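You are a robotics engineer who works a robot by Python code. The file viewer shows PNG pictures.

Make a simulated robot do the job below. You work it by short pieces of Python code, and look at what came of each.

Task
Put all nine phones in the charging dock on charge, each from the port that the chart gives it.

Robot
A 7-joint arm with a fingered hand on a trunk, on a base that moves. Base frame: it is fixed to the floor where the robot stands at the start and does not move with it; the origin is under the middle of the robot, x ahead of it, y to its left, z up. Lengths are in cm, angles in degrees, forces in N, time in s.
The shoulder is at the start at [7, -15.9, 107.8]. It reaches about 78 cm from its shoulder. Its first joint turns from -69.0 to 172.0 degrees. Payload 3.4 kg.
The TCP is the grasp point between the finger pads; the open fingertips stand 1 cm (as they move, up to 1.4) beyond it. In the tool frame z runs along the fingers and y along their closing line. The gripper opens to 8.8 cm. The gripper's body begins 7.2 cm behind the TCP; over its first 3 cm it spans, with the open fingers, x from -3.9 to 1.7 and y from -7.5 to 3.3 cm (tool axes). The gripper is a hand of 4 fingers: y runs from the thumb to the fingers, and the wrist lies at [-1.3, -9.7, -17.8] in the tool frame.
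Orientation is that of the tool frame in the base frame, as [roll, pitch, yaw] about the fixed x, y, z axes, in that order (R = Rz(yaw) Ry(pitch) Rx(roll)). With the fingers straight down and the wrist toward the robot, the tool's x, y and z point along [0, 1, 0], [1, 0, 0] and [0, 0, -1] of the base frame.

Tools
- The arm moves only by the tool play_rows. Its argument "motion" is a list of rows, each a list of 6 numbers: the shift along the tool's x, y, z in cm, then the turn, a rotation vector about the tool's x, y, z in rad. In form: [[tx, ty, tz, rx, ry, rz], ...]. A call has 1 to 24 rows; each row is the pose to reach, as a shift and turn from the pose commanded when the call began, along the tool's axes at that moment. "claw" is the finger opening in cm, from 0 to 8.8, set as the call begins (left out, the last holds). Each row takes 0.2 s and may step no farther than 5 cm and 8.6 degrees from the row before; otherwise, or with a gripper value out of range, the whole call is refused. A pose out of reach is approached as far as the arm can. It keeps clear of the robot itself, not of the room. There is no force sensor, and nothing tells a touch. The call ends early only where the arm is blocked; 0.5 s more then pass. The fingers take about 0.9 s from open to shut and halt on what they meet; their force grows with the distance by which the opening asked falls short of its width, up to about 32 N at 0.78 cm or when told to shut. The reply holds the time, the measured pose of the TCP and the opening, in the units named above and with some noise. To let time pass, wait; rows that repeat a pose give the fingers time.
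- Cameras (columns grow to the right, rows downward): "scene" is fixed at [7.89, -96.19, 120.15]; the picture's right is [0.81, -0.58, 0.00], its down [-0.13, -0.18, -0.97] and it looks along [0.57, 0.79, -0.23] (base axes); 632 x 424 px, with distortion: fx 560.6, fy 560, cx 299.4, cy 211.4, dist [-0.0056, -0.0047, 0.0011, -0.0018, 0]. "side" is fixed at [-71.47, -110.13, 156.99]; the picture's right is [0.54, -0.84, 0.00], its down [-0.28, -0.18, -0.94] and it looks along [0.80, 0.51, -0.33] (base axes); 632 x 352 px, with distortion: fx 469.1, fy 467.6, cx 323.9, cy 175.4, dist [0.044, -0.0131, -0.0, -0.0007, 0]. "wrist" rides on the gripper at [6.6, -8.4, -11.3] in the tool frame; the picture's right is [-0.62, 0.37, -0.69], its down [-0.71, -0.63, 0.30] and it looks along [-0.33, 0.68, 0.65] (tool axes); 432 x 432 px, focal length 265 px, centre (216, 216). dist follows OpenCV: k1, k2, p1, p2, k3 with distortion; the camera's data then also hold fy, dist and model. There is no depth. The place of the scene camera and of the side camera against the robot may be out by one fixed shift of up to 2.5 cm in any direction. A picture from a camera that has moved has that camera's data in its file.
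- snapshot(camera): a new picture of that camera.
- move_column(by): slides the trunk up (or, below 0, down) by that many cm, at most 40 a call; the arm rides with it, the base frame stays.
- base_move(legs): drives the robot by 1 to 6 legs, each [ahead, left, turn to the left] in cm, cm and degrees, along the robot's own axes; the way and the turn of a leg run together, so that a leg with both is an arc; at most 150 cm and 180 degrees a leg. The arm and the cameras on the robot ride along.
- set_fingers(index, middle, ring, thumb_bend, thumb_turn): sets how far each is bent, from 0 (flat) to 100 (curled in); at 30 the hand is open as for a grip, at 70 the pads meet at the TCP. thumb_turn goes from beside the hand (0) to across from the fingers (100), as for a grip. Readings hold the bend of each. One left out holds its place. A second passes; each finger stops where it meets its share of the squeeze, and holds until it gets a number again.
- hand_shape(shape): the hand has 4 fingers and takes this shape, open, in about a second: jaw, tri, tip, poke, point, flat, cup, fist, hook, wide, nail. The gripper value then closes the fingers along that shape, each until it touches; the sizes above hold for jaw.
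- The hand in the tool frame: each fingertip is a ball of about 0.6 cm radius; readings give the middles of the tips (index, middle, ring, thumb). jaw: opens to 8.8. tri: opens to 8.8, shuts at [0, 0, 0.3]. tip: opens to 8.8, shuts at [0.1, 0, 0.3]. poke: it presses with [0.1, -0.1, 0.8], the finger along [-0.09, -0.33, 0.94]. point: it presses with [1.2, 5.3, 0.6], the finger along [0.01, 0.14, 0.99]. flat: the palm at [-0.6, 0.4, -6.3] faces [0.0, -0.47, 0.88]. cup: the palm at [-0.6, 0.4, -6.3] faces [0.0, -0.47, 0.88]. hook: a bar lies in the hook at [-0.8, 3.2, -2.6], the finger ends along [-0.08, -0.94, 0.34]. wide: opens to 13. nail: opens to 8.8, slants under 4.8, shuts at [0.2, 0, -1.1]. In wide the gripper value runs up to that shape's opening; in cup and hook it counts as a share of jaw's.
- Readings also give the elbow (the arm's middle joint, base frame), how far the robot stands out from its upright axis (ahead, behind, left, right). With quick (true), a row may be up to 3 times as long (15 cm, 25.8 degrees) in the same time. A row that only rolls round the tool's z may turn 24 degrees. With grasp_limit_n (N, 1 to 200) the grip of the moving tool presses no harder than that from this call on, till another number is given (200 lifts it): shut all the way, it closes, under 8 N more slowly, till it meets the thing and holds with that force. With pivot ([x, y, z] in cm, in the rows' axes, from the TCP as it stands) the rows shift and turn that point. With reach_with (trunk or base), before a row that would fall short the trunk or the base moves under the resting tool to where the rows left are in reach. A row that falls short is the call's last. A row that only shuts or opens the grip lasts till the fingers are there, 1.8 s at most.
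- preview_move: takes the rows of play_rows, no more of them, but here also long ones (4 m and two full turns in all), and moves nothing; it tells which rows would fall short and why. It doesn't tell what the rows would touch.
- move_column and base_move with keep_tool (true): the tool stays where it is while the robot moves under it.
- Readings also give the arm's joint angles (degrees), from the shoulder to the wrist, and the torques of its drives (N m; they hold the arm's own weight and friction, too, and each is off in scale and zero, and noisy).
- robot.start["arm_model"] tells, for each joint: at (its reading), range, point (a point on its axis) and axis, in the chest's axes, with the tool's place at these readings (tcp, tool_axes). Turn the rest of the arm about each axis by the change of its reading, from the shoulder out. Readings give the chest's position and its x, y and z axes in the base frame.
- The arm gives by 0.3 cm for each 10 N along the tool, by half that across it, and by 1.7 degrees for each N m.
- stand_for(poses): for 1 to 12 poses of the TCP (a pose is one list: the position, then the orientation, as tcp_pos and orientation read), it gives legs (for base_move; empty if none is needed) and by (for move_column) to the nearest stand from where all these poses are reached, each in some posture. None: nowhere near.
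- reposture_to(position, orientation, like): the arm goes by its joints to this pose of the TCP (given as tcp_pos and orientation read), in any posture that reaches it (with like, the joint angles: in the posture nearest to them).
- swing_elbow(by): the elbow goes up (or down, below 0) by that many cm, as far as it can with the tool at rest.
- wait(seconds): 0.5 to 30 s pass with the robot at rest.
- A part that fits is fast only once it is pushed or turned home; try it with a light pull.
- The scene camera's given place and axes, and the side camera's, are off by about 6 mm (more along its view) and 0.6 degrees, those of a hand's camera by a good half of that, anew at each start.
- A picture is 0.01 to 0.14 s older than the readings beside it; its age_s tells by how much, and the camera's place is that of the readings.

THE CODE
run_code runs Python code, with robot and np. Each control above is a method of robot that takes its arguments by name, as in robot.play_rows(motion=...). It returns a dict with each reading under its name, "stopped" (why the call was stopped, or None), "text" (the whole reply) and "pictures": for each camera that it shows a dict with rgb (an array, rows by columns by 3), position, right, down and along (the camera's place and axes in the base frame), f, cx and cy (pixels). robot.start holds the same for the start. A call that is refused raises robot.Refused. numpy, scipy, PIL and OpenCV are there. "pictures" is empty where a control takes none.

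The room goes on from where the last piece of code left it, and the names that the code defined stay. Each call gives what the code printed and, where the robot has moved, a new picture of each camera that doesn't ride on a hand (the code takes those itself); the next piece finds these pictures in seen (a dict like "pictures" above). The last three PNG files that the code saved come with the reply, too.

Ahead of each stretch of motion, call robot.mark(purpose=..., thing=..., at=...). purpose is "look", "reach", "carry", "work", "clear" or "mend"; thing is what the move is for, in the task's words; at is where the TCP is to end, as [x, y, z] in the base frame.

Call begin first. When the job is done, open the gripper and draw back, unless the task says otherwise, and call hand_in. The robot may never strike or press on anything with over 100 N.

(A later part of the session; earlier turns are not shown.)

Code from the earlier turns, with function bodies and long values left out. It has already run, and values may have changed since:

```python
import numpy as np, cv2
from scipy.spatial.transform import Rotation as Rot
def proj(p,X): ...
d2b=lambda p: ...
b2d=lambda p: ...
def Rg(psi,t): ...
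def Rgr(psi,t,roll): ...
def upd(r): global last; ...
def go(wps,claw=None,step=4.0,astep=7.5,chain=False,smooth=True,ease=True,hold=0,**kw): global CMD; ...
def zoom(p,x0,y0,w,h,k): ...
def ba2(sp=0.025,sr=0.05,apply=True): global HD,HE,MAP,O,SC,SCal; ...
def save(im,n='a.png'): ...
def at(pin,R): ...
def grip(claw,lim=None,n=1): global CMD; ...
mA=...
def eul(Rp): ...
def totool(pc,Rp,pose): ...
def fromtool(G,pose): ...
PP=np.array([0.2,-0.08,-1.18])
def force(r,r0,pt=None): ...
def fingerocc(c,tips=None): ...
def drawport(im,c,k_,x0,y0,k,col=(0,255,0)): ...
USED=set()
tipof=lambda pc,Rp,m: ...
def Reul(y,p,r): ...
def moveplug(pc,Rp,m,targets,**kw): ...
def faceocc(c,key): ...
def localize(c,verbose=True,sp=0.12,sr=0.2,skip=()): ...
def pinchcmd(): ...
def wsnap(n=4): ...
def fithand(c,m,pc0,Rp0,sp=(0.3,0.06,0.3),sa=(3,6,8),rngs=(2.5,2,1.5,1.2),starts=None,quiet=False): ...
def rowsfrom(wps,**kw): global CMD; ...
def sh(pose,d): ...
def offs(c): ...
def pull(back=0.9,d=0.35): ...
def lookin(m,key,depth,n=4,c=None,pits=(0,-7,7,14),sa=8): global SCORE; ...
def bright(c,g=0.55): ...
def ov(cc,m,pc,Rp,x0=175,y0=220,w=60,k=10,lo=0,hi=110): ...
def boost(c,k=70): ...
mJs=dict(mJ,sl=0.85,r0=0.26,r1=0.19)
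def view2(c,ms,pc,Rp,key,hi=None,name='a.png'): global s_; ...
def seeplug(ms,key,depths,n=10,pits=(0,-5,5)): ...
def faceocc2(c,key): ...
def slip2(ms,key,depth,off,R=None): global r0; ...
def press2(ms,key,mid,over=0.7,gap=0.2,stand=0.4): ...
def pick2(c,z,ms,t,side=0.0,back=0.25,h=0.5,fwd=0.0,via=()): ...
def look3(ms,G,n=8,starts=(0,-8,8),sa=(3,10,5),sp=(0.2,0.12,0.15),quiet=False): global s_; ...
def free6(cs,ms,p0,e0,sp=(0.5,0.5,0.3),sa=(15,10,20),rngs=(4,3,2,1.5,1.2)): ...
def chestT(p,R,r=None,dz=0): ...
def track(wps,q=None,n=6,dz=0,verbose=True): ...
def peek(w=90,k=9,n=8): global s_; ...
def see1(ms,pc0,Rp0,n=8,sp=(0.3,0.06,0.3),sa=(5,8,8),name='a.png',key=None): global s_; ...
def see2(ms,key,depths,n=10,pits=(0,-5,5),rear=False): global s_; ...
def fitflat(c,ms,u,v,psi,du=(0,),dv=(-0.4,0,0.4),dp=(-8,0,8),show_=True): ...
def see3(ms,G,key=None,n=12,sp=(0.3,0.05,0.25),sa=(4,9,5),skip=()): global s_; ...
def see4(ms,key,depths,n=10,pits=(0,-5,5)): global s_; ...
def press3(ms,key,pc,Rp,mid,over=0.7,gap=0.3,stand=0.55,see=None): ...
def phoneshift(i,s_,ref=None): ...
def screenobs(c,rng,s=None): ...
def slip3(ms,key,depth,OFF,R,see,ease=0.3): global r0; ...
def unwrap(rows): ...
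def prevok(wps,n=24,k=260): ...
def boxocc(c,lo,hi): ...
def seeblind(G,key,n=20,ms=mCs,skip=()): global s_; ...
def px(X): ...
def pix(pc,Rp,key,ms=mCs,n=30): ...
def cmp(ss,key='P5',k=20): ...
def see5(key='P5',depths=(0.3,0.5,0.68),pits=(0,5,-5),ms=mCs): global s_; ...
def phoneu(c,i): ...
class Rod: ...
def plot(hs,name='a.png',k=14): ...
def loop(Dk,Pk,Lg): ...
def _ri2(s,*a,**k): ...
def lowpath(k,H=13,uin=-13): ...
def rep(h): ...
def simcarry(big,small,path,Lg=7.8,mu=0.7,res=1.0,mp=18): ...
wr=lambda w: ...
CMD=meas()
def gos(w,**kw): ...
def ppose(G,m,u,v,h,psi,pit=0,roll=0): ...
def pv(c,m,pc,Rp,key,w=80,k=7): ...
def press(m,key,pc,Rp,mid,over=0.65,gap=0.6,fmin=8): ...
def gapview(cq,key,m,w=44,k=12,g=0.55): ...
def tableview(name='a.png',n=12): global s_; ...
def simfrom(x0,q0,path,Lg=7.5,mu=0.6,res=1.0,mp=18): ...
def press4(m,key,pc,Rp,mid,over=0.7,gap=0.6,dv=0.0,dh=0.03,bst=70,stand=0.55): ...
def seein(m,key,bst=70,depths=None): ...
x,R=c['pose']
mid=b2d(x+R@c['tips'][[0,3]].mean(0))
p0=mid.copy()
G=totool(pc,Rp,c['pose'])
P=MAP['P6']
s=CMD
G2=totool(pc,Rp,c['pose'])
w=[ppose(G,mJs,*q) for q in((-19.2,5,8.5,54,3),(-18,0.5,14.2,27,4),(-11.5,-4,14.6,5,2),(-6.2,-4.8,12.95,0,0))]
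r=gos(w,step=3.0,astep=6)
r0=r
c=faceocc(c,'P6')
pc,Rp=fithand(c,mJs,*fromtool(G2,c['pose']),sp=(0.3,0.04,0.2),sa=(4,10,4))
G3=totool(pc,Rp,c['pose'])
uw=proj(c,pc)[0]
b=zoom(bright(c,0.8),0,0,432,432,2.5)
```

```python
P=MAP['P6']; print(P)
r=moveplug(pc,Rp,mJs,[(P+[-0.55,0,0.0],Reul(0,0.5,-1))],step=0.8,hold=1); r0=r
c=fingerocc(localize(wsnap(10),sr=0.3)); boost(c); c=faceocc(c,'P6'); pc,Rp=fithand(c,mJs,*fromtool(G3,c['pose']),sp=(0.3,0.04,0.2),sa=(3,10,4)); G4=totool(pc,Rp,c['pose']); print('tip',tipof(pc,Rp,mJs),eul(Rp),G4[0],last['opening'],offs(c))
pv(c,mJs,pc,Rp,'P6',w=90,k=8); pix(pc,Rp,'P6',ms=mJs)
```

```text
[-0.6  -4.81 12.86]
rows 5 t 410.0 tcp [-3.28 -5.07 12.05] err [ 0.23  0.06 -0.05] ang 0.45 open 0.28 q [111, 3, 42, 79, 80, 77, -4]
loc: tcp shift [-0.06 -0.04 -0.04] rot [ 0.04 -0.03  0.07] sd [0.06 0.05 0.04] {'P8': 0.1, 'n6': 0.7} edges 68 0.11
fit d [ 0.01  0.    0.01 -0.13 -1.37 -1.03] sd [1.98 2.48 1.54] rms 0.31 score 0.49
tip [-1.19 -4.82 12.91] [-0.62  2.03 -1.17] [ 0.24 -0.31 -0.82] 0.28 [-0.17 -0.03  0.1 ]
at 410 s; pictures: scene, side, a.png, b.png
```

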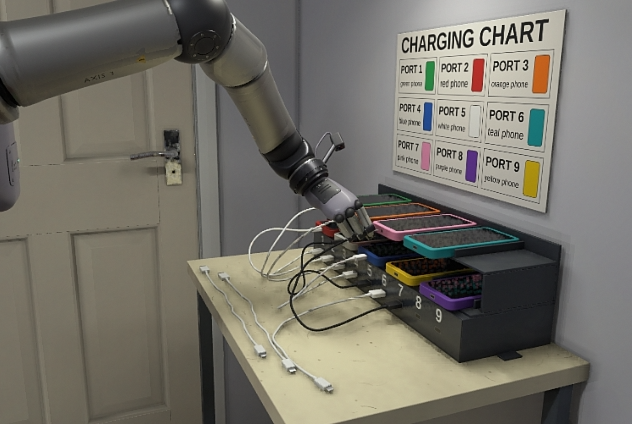

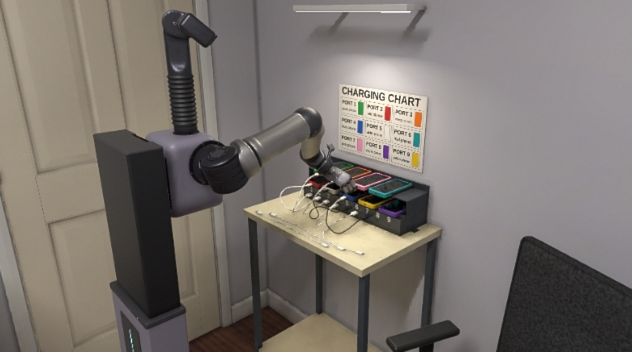

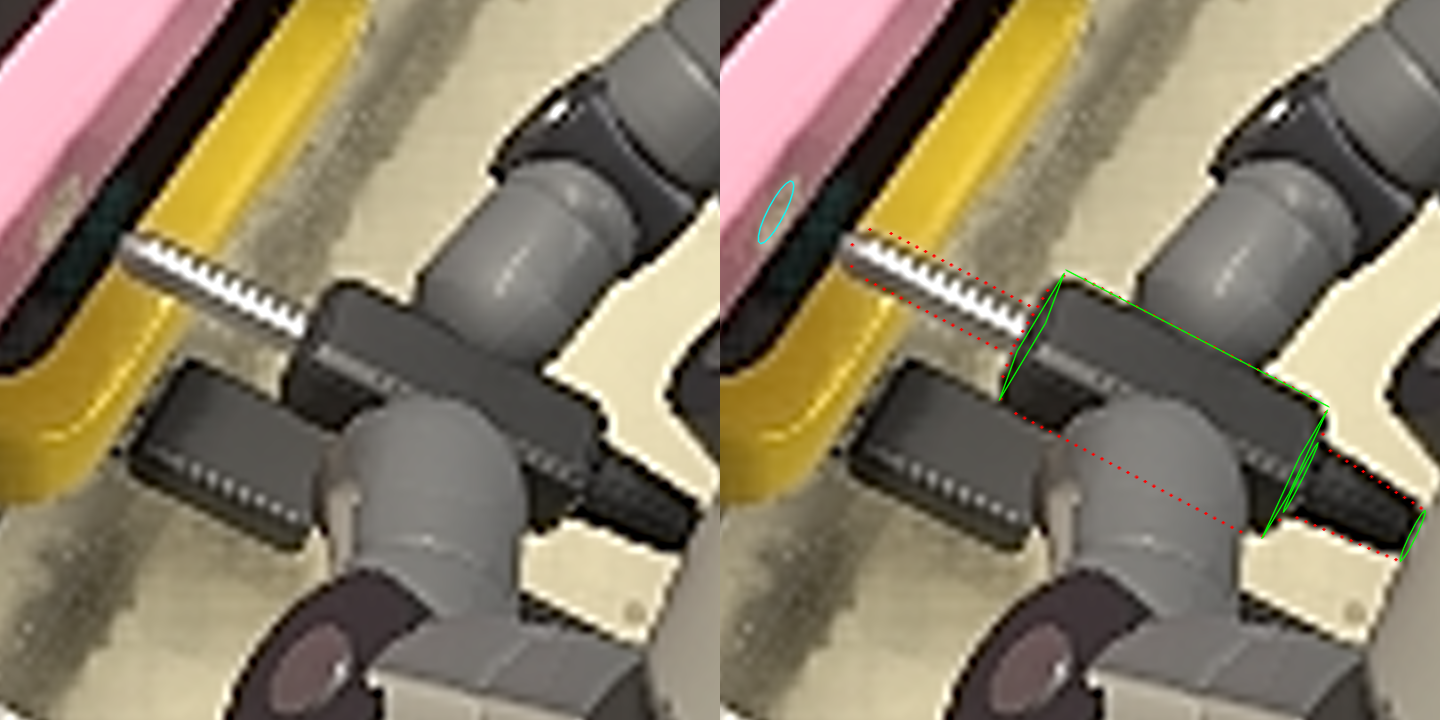

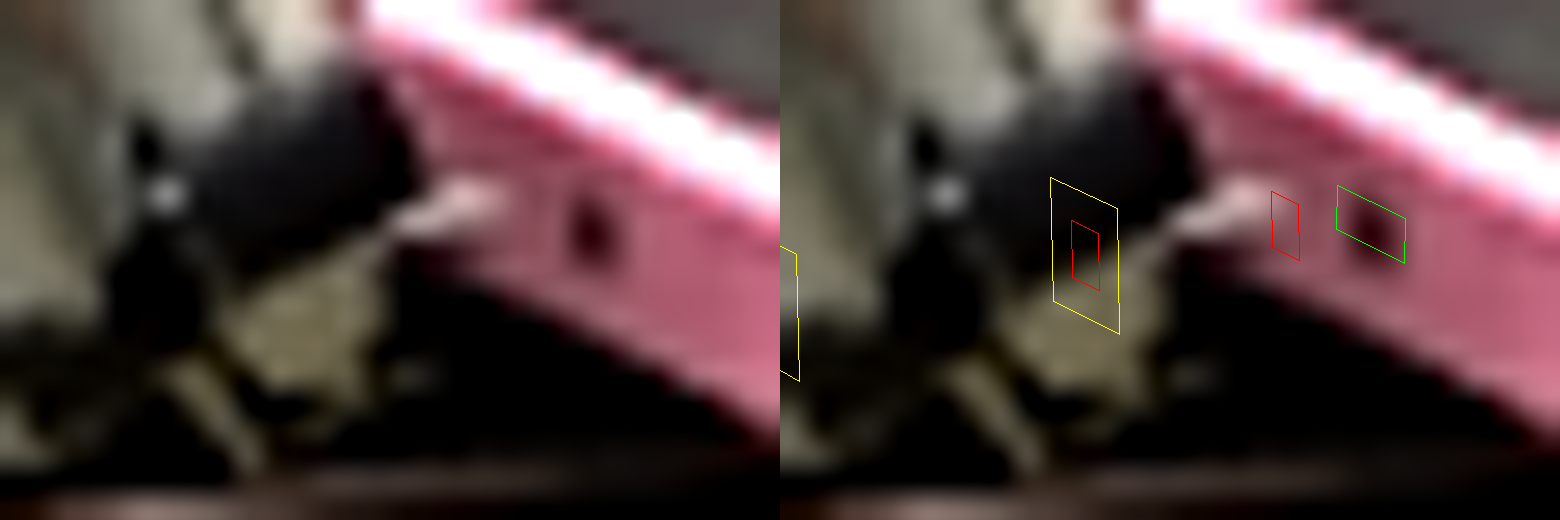

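```python
robot.mark(purpose='work',thing='round plug into the pink phone',at=d2b(P+[-1.2,0,0]).round(1).tolist())
off=np.array([0,-0.04,-0.08])
r=moveplug(pc,Rp,mJs,[(P+off+[-0.3,0,0],Reul(-0.3,1.5,-1)),(P+off+[0.35,0,0],Reul(0,1.5,-1))],step=0.25,astep=3,hold=1,ease=False); print('F',force(r,r0,PP)[0])
c=fingerocc(localize(wsnap(8),sr=0.3)); boost(c); c=faceocc(c,'P6'); pc,Rp=fithand(c,mJs,*fromtool(G4,c['pose']),sp=(0.3,0.04,0.2),sa=(3,10,4)); G5=totool(pc,Rp,c['pose']); print('tip',tipof(pc,Rp,mJs),eul(Rp),G5[0],last['opening'],offs(c))
pv(c,mJs,pc,Rp,'P6',w=90,k=8)
```

```text
rows 5 t 411.1 tcp [-2.53 -5.16 12.14] err [0.04 0.03 0.14] ang 0.35 open 0.28 q [110, 3, 42, 76, 80, 76, -7]
F [-1.72 -0.29  0.55]
loc: tcp shift [ 0.03 -0.03 -0.16] rot [0.02 0.12 0.12] sd [0.07 0.06 0.06]  edges 61 0.10
fit d [-0.04  0.   -0.   -0.26  1.08 -0.03] sd [1.98 2.76 1.76] rms 0.33 score 0.51
tip [-0.39 -4.88 12.81] [-0.07  0.52 -1.13] [ 0.2  -0.31 -0.84] 0.28 [-0.07 -0.    0.02]
at 411 s; pictures: scene, side, a.png
```

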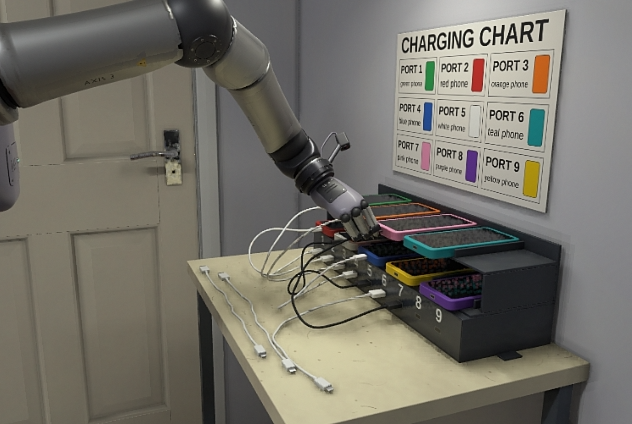

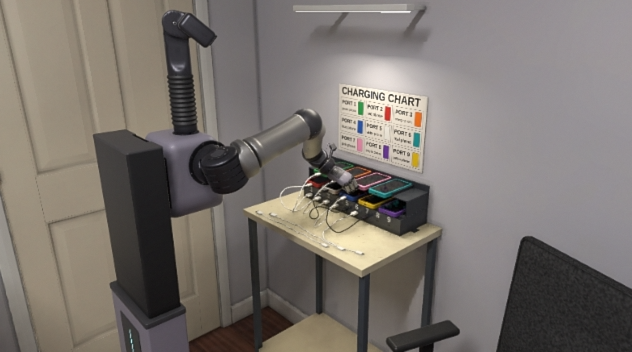

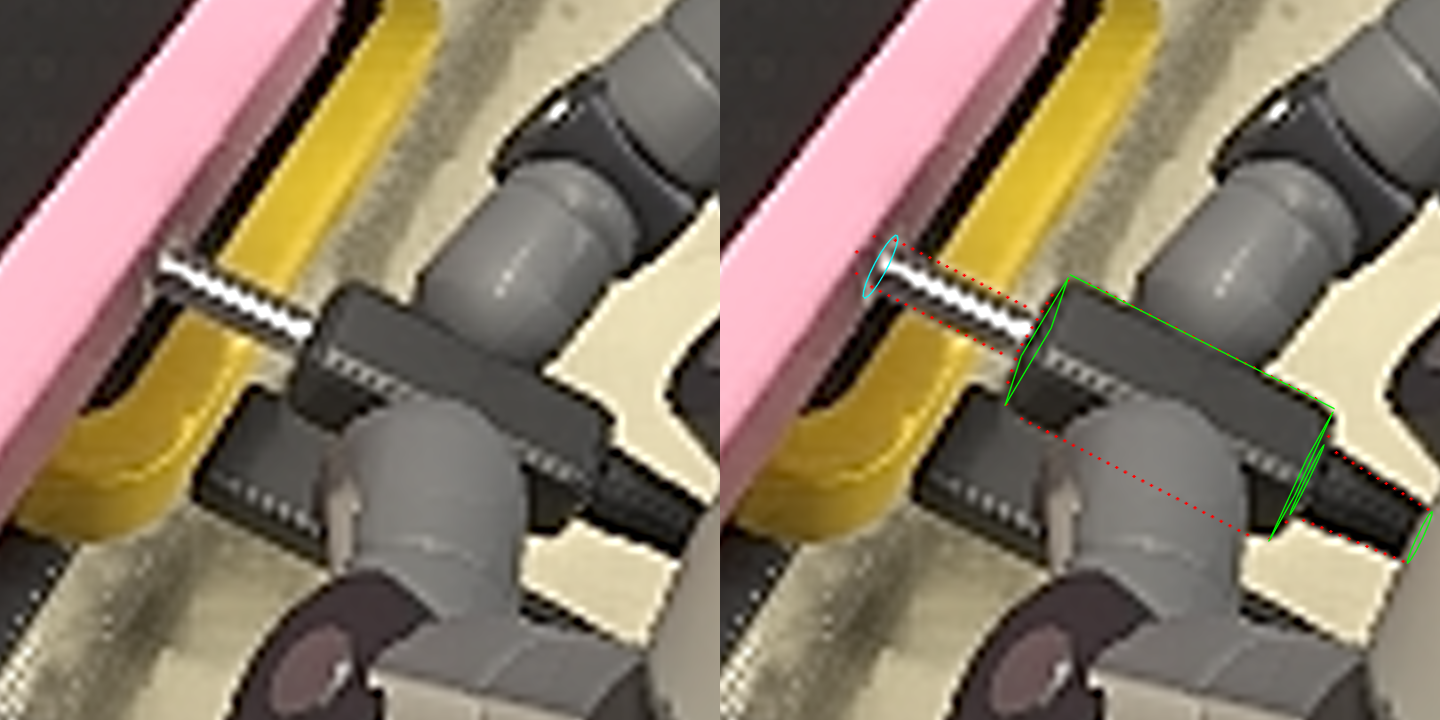

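```python
R=Rot.from_euler('z',-1.0,degrees=True).as_matrix()@CMD[1]
r=go([at(pinchcmd()+[1.15,0.02,0.0],R)],step=0.2,hold=1,ease=False,chain=True,claw=0,grasp_limit_n=12); print('F',force(r,r0,PP)[0])
c=fingerocc(localize(wsnap(8),sr=0.3)); boost(c); c=faceocc(c,'P6'); c,pc,Rp,G6=lookin(mJs,'P6',[0.8,1.05,1.3],c=c,pits=(0,6,-6)); print(G6[0],last['opening'],offs(c),b2d(c['pose'][0]+c['tips'][[0,3]]@c['pose'][1].T))
pv(c,mJs,pc,Rp,'P6',w=90,k=8)
```

```text
rows 7 t 412.8 tcp [-1.69 -5.13 12.15] err [-0.27  0.04  0.15] ang 0.38 open 0.29 q [108, 2, 42, 72, 81, 76, -9]
F [-9.84 -0.7   0.44]
loc: tcp shift [-0.02 -0.01 -0.1 ] rot [-0.05  0.08  0.06] sd [0.06 0.07 0.05]  edges 62 0.19
depth 0.71 tip [ 0.12 -4.87 12.89] ypr [ 0.54 -1.29  0.06] rear [-3.34 -4.91 12.97] score 0.57
[ 0.   -0.24 -1.06] 0.29 [ 0.29 -0.03 -0.06] [[-1.86 -5.73 13.15]
 [-2.27 -3.98 13.2 ]]
at 413 s; pictures: scene, side, a.png
```

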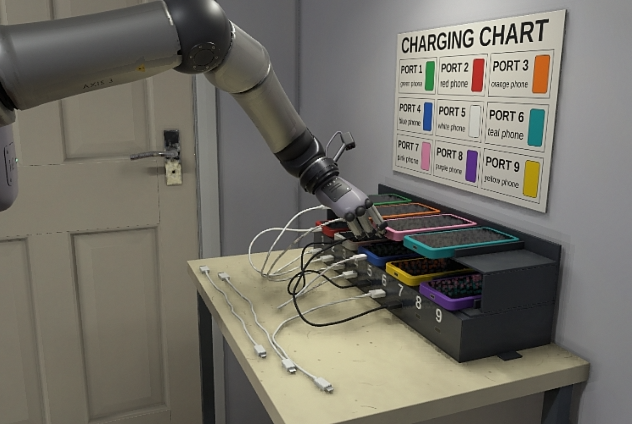

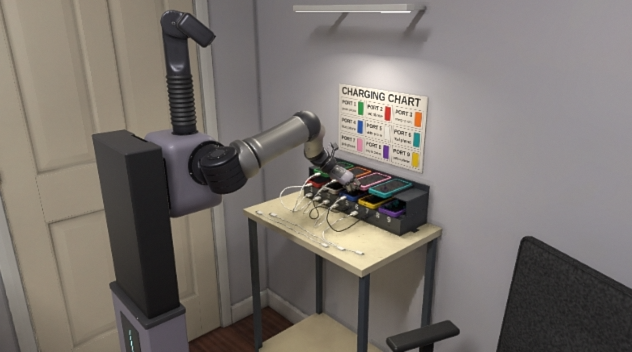

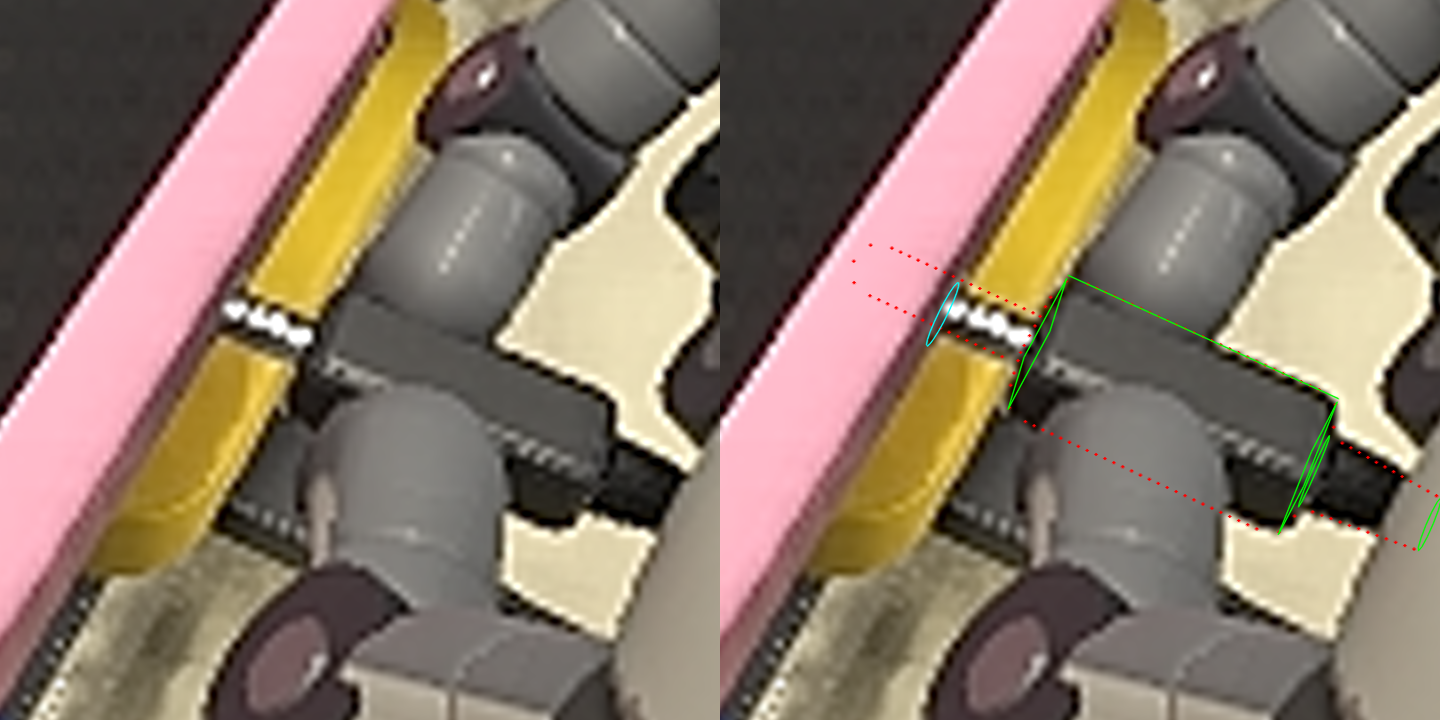

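```python
p=pinchcmd(); rear=P[0]+0.71-mJs['l']-mJs['L']; tg=np.array([rear-0.8,P[1],P[2]])+[-0.1,-0.1,0.0]
r=go([at(p+[-0.45,0,0],CMD[1]),at(tg,Rgr(0,32,0))],claw=1.6,step=0.7,astep=4,chain=True,hold=1); r0=r
c=fingerocc(localize(wsnap(8),sr=0.3)); boost(c); c=faceocc(c,'P6'); c,pc,Rp,_=lookin(mJs,'P6',[0.6,0.8],c=c,pits=(0,6,-6)); tp=b2d(c['pose'][0]+c['tips'][[0,3]]@c['pose'][1].T); mid=tp.mean(0); print(tp,mid,last['opening'],offs(c))
pv(c,mJs,pc,Rp,'P6',w=90,k=8)
```

```text
rows 5 t 414.4 tcp [-3.71 -4.91 11.74] err [ 0.09  0.08 -0.01] ang 0.58 open 1.67 q [111, 3, 42, 79, 80, 77, -5]
loc: tcp shift [ 0.05 -0.14 -0.01] rot [-0.13  0.15  0.18] sd [0.06 0.06 0.06] {'n6': 0.8} edges 64 0.20
depth 0.69 tip [ 0.1  -4.83 12.85] ypr [-1.23 -1.18 -5.29] rear [-3.36 -4.75 12.92] score 0.63
[[-4.07 -6.46 12.65]
 [-4.09 -3.54 12.83]] [-4.08 -5.   12.74] 1.67 [-0.13  0.05  0.03]
at 414 s; pictures: scene, side, a.png
```

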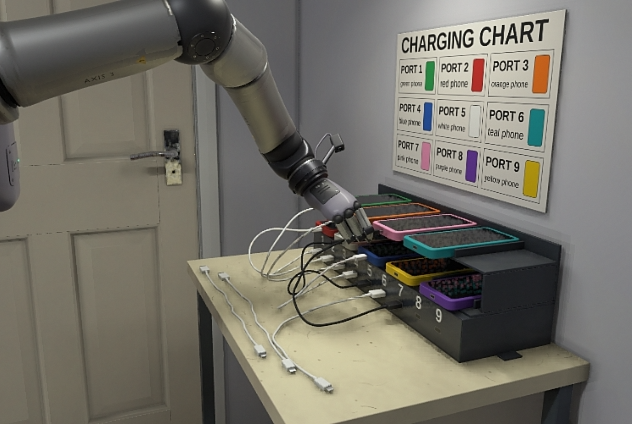

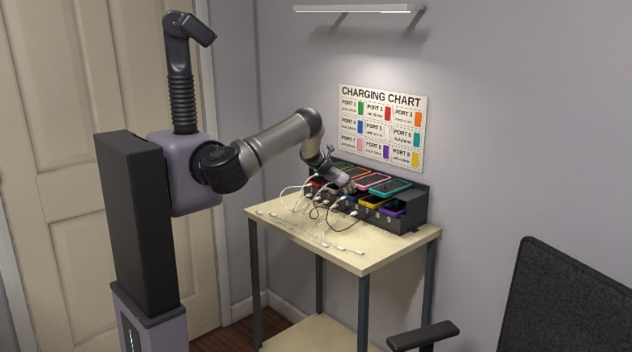

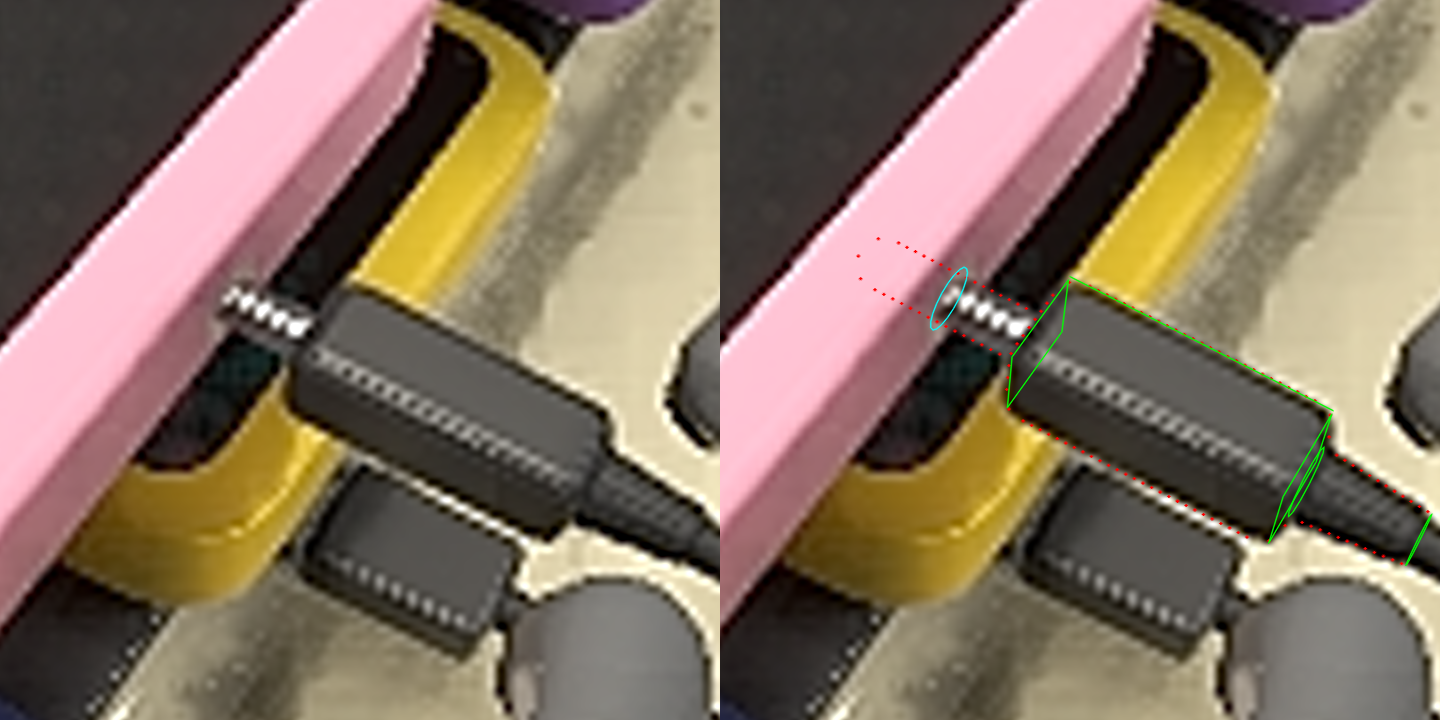

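```python
print(last['fingertips'])
ms=mJs; s=CMD; d1=np.array([P[0]-ms['L']-0.4+0.7-mid[0],P[1]-mid[1]-0.02,P[2]-0.03-mid[2]]); n=int(np.ceil(d1[0]/0.28)); d0=d1*[0,1,1]
r=rowsfrom([sh(s,d0*0.6),sh(s,d0),sh(s,d0)]+[sh(s,[d1[0]*(i+1)/n,*d1[1:]]) for i in range(n)]+[sh(s,d1)],claw=0.2,grasp_limit_n=25); F,_=force(r,r0,PP); print('pressed F',F,'open',r['opening'])
c=fingerocc(localize(wsnap(8),sr=0.3)); boost(c); c=faceocc(c,'P6'); c,pc,Rp,_=lookin(mJs,'P6',[0.9,1.3],c=c,pits=(0,6,-6)); tp=b2d(c['pose'][0]+c['tips'][[0,3]]@c['pose'][1].T); mid=tp.mean(0); print(tp,mid,last['opening'],offs(c))
pv(c,mJs,pc,Rp,'P6',w=90,k=8)
```

```text
[[0.14, 1.42, -0.99], [-0.73, -0.33, -3.96], [-2.1, -0.57, -4.65], [0.22, -1.5, -1.17]]
pressed F [-16.42  -1.28  -0.1 ] open 0.32
loc: tcp shift [ 0.01 -0.15 -0.07] rot [-0.25  0.08  0.06] sd [0.07 0.07 0.07]  edges 60 0.18
depth 1.44 tip [ 0.84 -4.8  12.81] ypr [-1.27 -1.01  0.05] rear [-2.62 -4.73 12.87] score 0.66
[[-3.05 -5.67 12.99]
 [-3.3  -4.08 12.83]] [-3.17 -4.87 12.91] 0.32 [0.6  0.08 0.01]
at 417 s; pictures: scene, side, a.png
```

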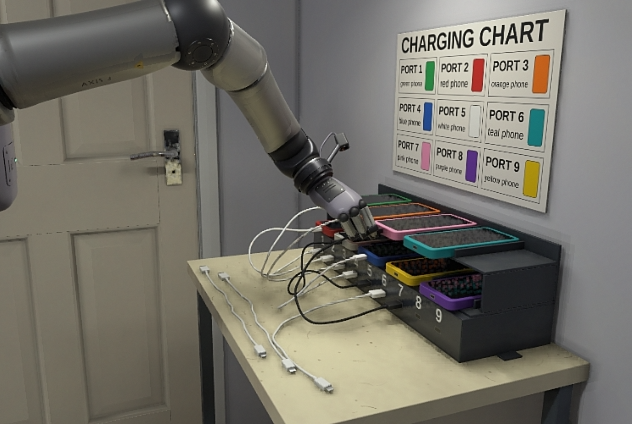

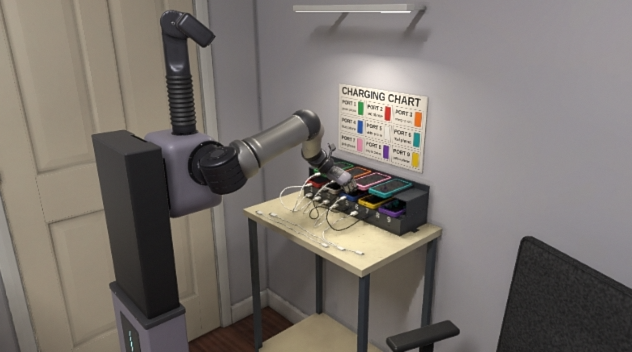

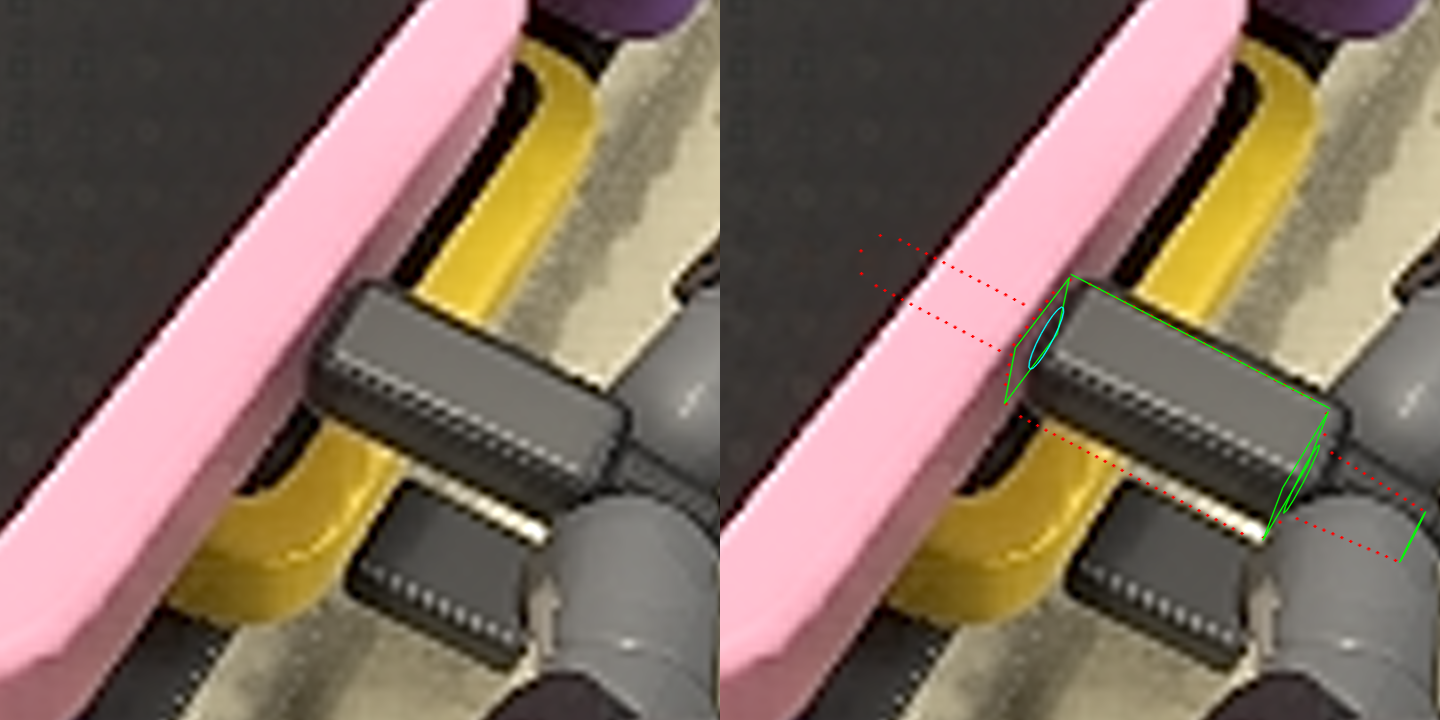

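```python
cb=c
r=pull(0.75,0.3)
c=fingerocc(localize(wsnap(8),sr=0.3)); boost(c); c=faceocc(c,'P6'); c,pc,Rp,_=lookin(mJs,'P6',[1.1,1.3],c=c,pits=(0,)); tp=b2d(c['pose'][0]+c['tips'][[0,3]]@c['pose'][1].T); mid=tp.mean(0); print(tp,mid,last['opening'],offs(c))
pv(c,mJs,pc,Rp,'P6',w=90,k=8)
```

```text
pull F [-0.11  0.84  0.62] open 0.1
loc: tcp shift [-0.02 -0.02 -0.05] rot [ 0.23 -0.27 -0.18] sd [0.08 0.07 0.06]  edges 64 0.10
depth 1.31 tip [ 0.71 -4.82 12.83] ypr [-0.42 -1.36 -0.02] rear [-2.75 -4.79 12.92] score 0.61
[[-3.28 -5.31 12.95]
 [-3.35 -4.09 12.84]] [-3.32 -4.7  12.89] 0.1 [-0.2  -0.01  0.02]
at 420 s; pictures: scene, side, a.png
```

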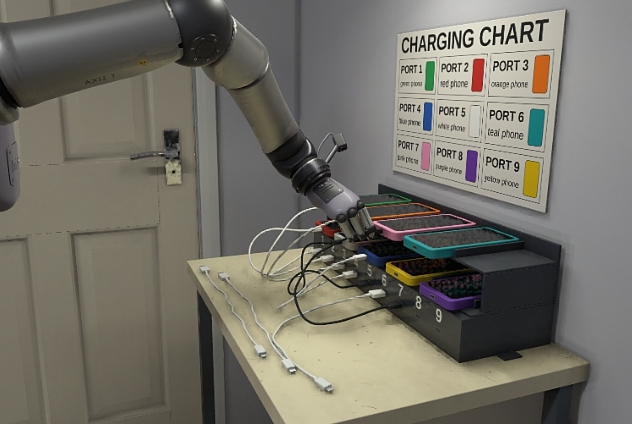

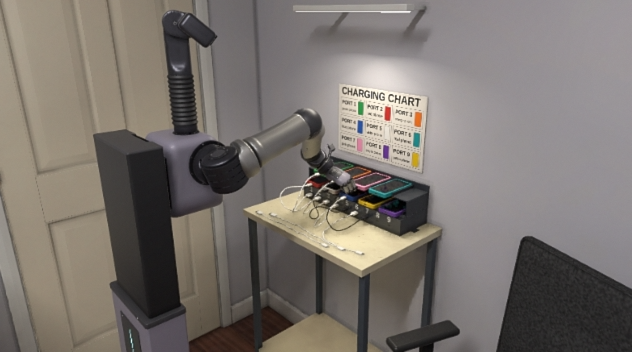

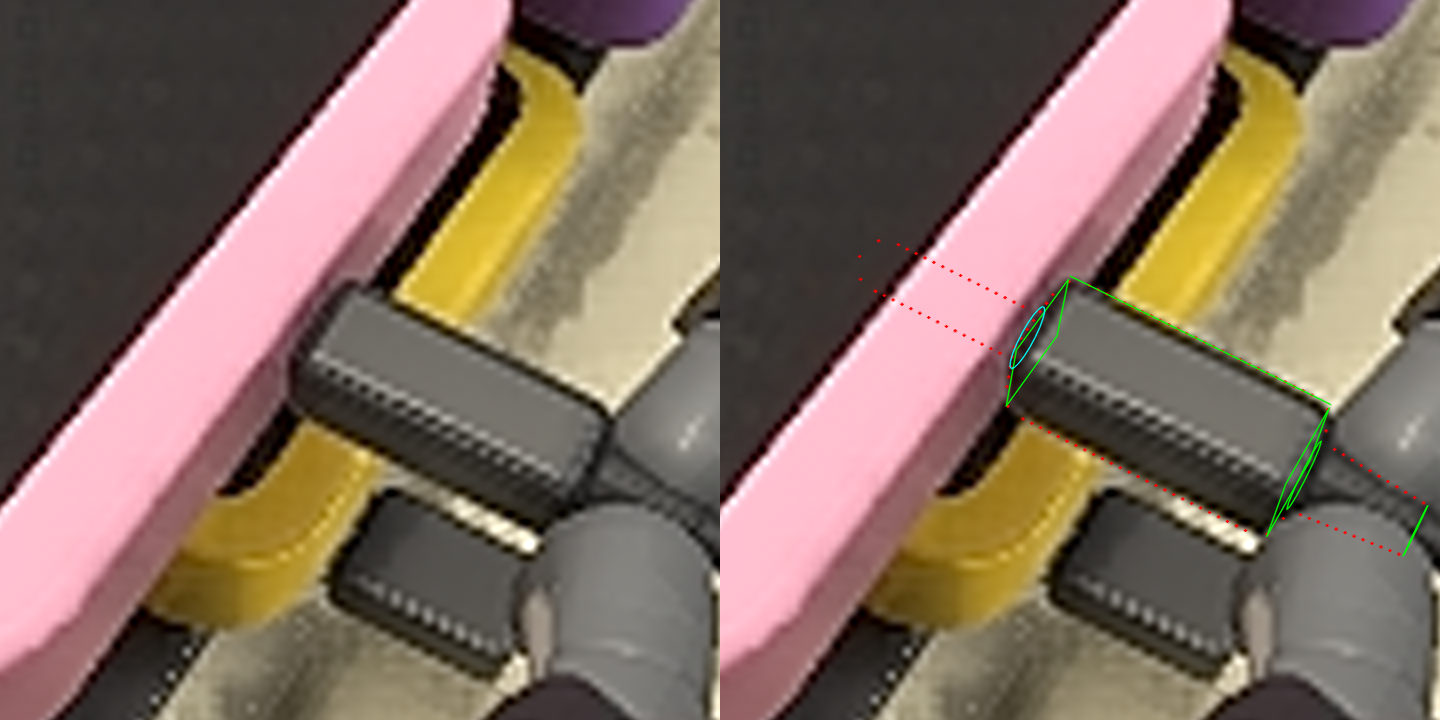

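```python
s=CMD; r=rowsfrom([sh(s,[-0.12,0,0]),sh(s,[-0.24,0,0]),sh(s,[-0.24,0,0])]); print('pull F',force(r,r0,PP)[0],'open',r['opening'])
c=fingerocc(localize(wsnap(8),sr=0.3)); boost(c); c=faceocc(c,'P6'); c,pc,Rp,_=lookin(mJs,'P6',[1.1,1.3],c=c,pits=(0,)); tp=b2d(c['pose'][0]+c['tips'][[0,3]]@c['pose'][1].T); mid=tp.mean(0); print(tp,mid,last['opening'],offs(c))
pv(c,mJs,pc,Rp,'P6',w=90,k=8); tableview('b.png')
```

```text
pull F [ 1.04  0.24 -0.09] open 0.1
loc: tcp shift [ 0.17  0.09 -0.09] rot [ 0.28 -1.62 -0.35] sd [0.14 0.08 0.07]  edges 62 0.26
depth 1.22 tip [ 0.62 -4.82 12.81] ypr [-1.49 -1.59 -0.02] rear [-2.84 -4.73 12.9 ] score 0.59
[[-3.3  -5.26 12.92]
 [-3.29 -3.95 12.82]] [-3.29 -4.6  12.87] 0.1 [-0.44 -0.07  0.05]
at 420 s; pictures: scene, side, a.png, b.png
```

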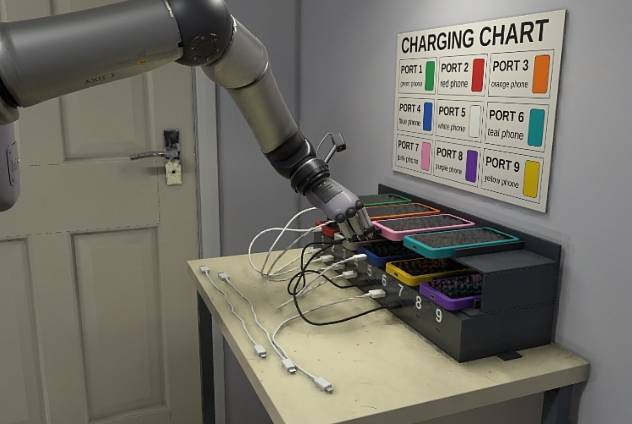

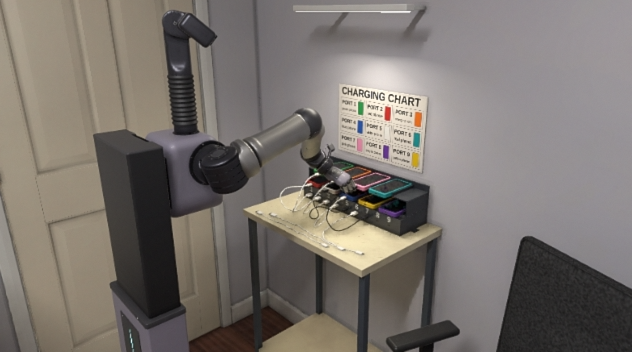

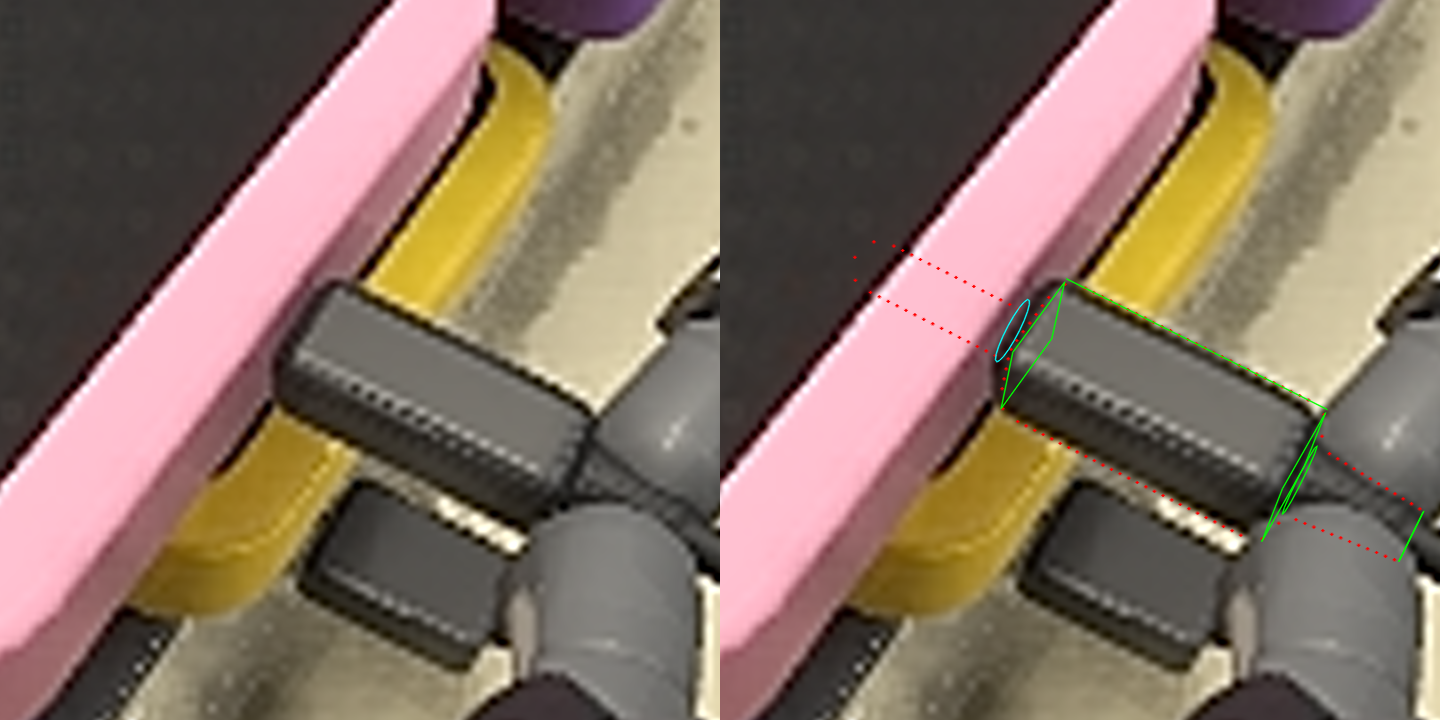

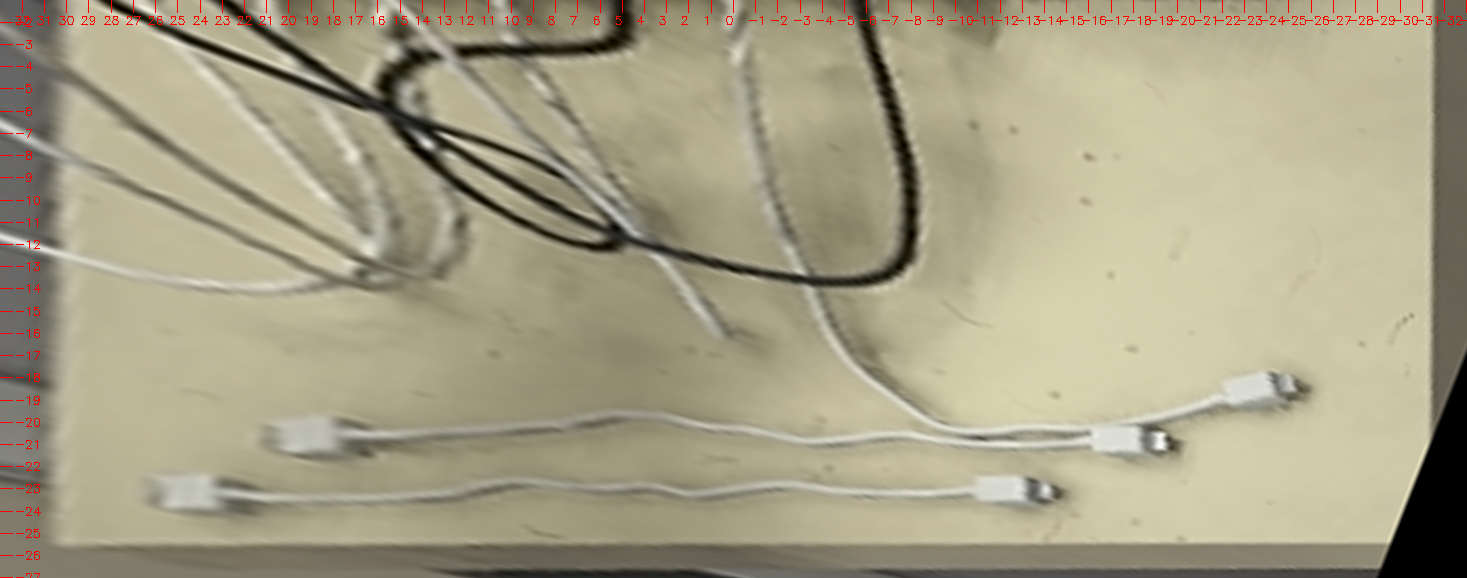

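```python
USED.add('P6')
p=pinchcmd()
w=[at(p+[-1.5,0.3,4.0],Rgr(3,30,0)),at([-12.5,2,17],Rg(35,28)),at([-20.3,13,11],Rg(78,27.5)),at([-21.05,17.6,3.0],Rg(90,27.5))]
print(prevok(w)); track(w)
```

```text
(15, 'every row is in reach')
[-5.  -4.5 15.8] [117   7  45  85  82  79 -10] err 0.00 worst 0.00 margin 30
[-12.1   2.2  15.9] [121  15  51 111  65  72 -16] err 0.00 worst 0.00 margin 33
[-20.1  13.3   9.9] [107  16  57 119  38  60 -32] err 0.00 worst 0.00 margin 25
[-21.   18.    1.9] [ 87  12  60 107  24  54 -43] err 0.00 worst 0.00 margin 35
at 420 s; pictures: scene, side
```

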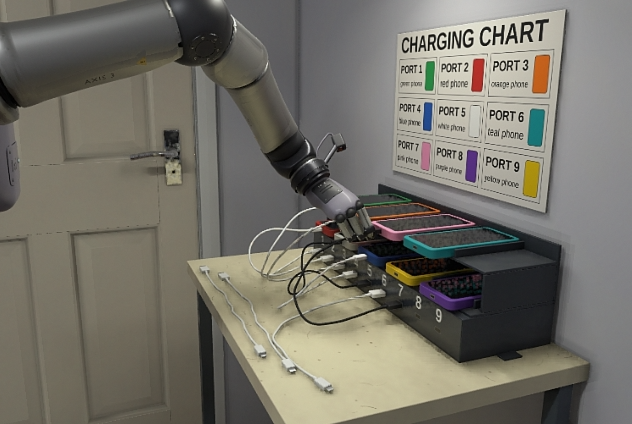

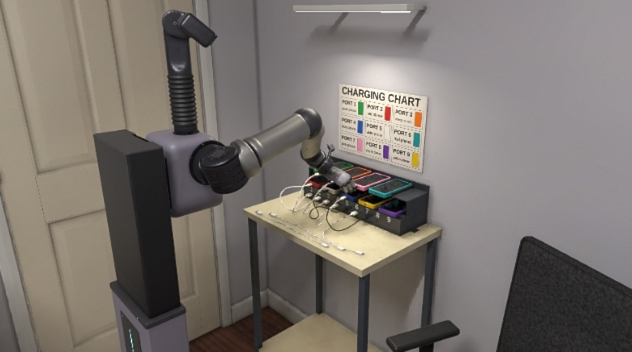

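```python
robot.mark(purpose='clear',thing='round plug in the pink phone',at=d2b(p+[-0.5,0,2.2]).round(1).tolist())
s=CMD; r=rowsfrom([sh(s,[0.1,0,0]),sh(s,[0.1,0,0.3]),sh(s,[-0.1,0,1.2]),sh(s,[-0.5,0,2.4])],claw=2.25)
cr=fingerocc(localize(wsnap(8),sr=0.3))
robot.mark(purpose='reach',thing='big plug of the white cable for port 8',at=d2b([-21.05,17.6,0.5]).round(1).tolist())
r=gos(w,step=3.5,astep=7); r0=r
c=fingerocc(localize(wsnap(8),sr=0.3)); print(offs(c))
z=fitflat(c,mA,-21.05,17.8,90,du=(-0.3,0,0.3),dv=(-0.5,0,0.5),dp=(0,))
uw=proj(cr,d2b(P))[0]; save(zoom(bright(cr,0.8),uw[0]-40,uw[1]-40,120,100,7),'b.png')
```

```text
loc: tcp shift [-0.03 -0.05  0.05] rot [-0.08 -0.1   0.17] sd [0.09 0.08 0.07] {'T13': 0.1} edges 12 0.09
rows 14 t 426.3 tcp [-20.91  17.94   1.82] err [ 0.06 -0.03 -0.04] ang 0.57 open 2.26 q [104, -2, 42, 106, 25, 45, -18]
loc: tcp shift [0.06 0.03 0.06] rot [-0.14 -0.03 -0.01] sd [0.09 0.1  0.12] {'T23': 0.0} edges 0 
[-0.11 -0.01 -0.02]
on table [-20.9   17.63  95.03] score 0.64
at 426 s; pictures: scene, side, a.png, b.png
```

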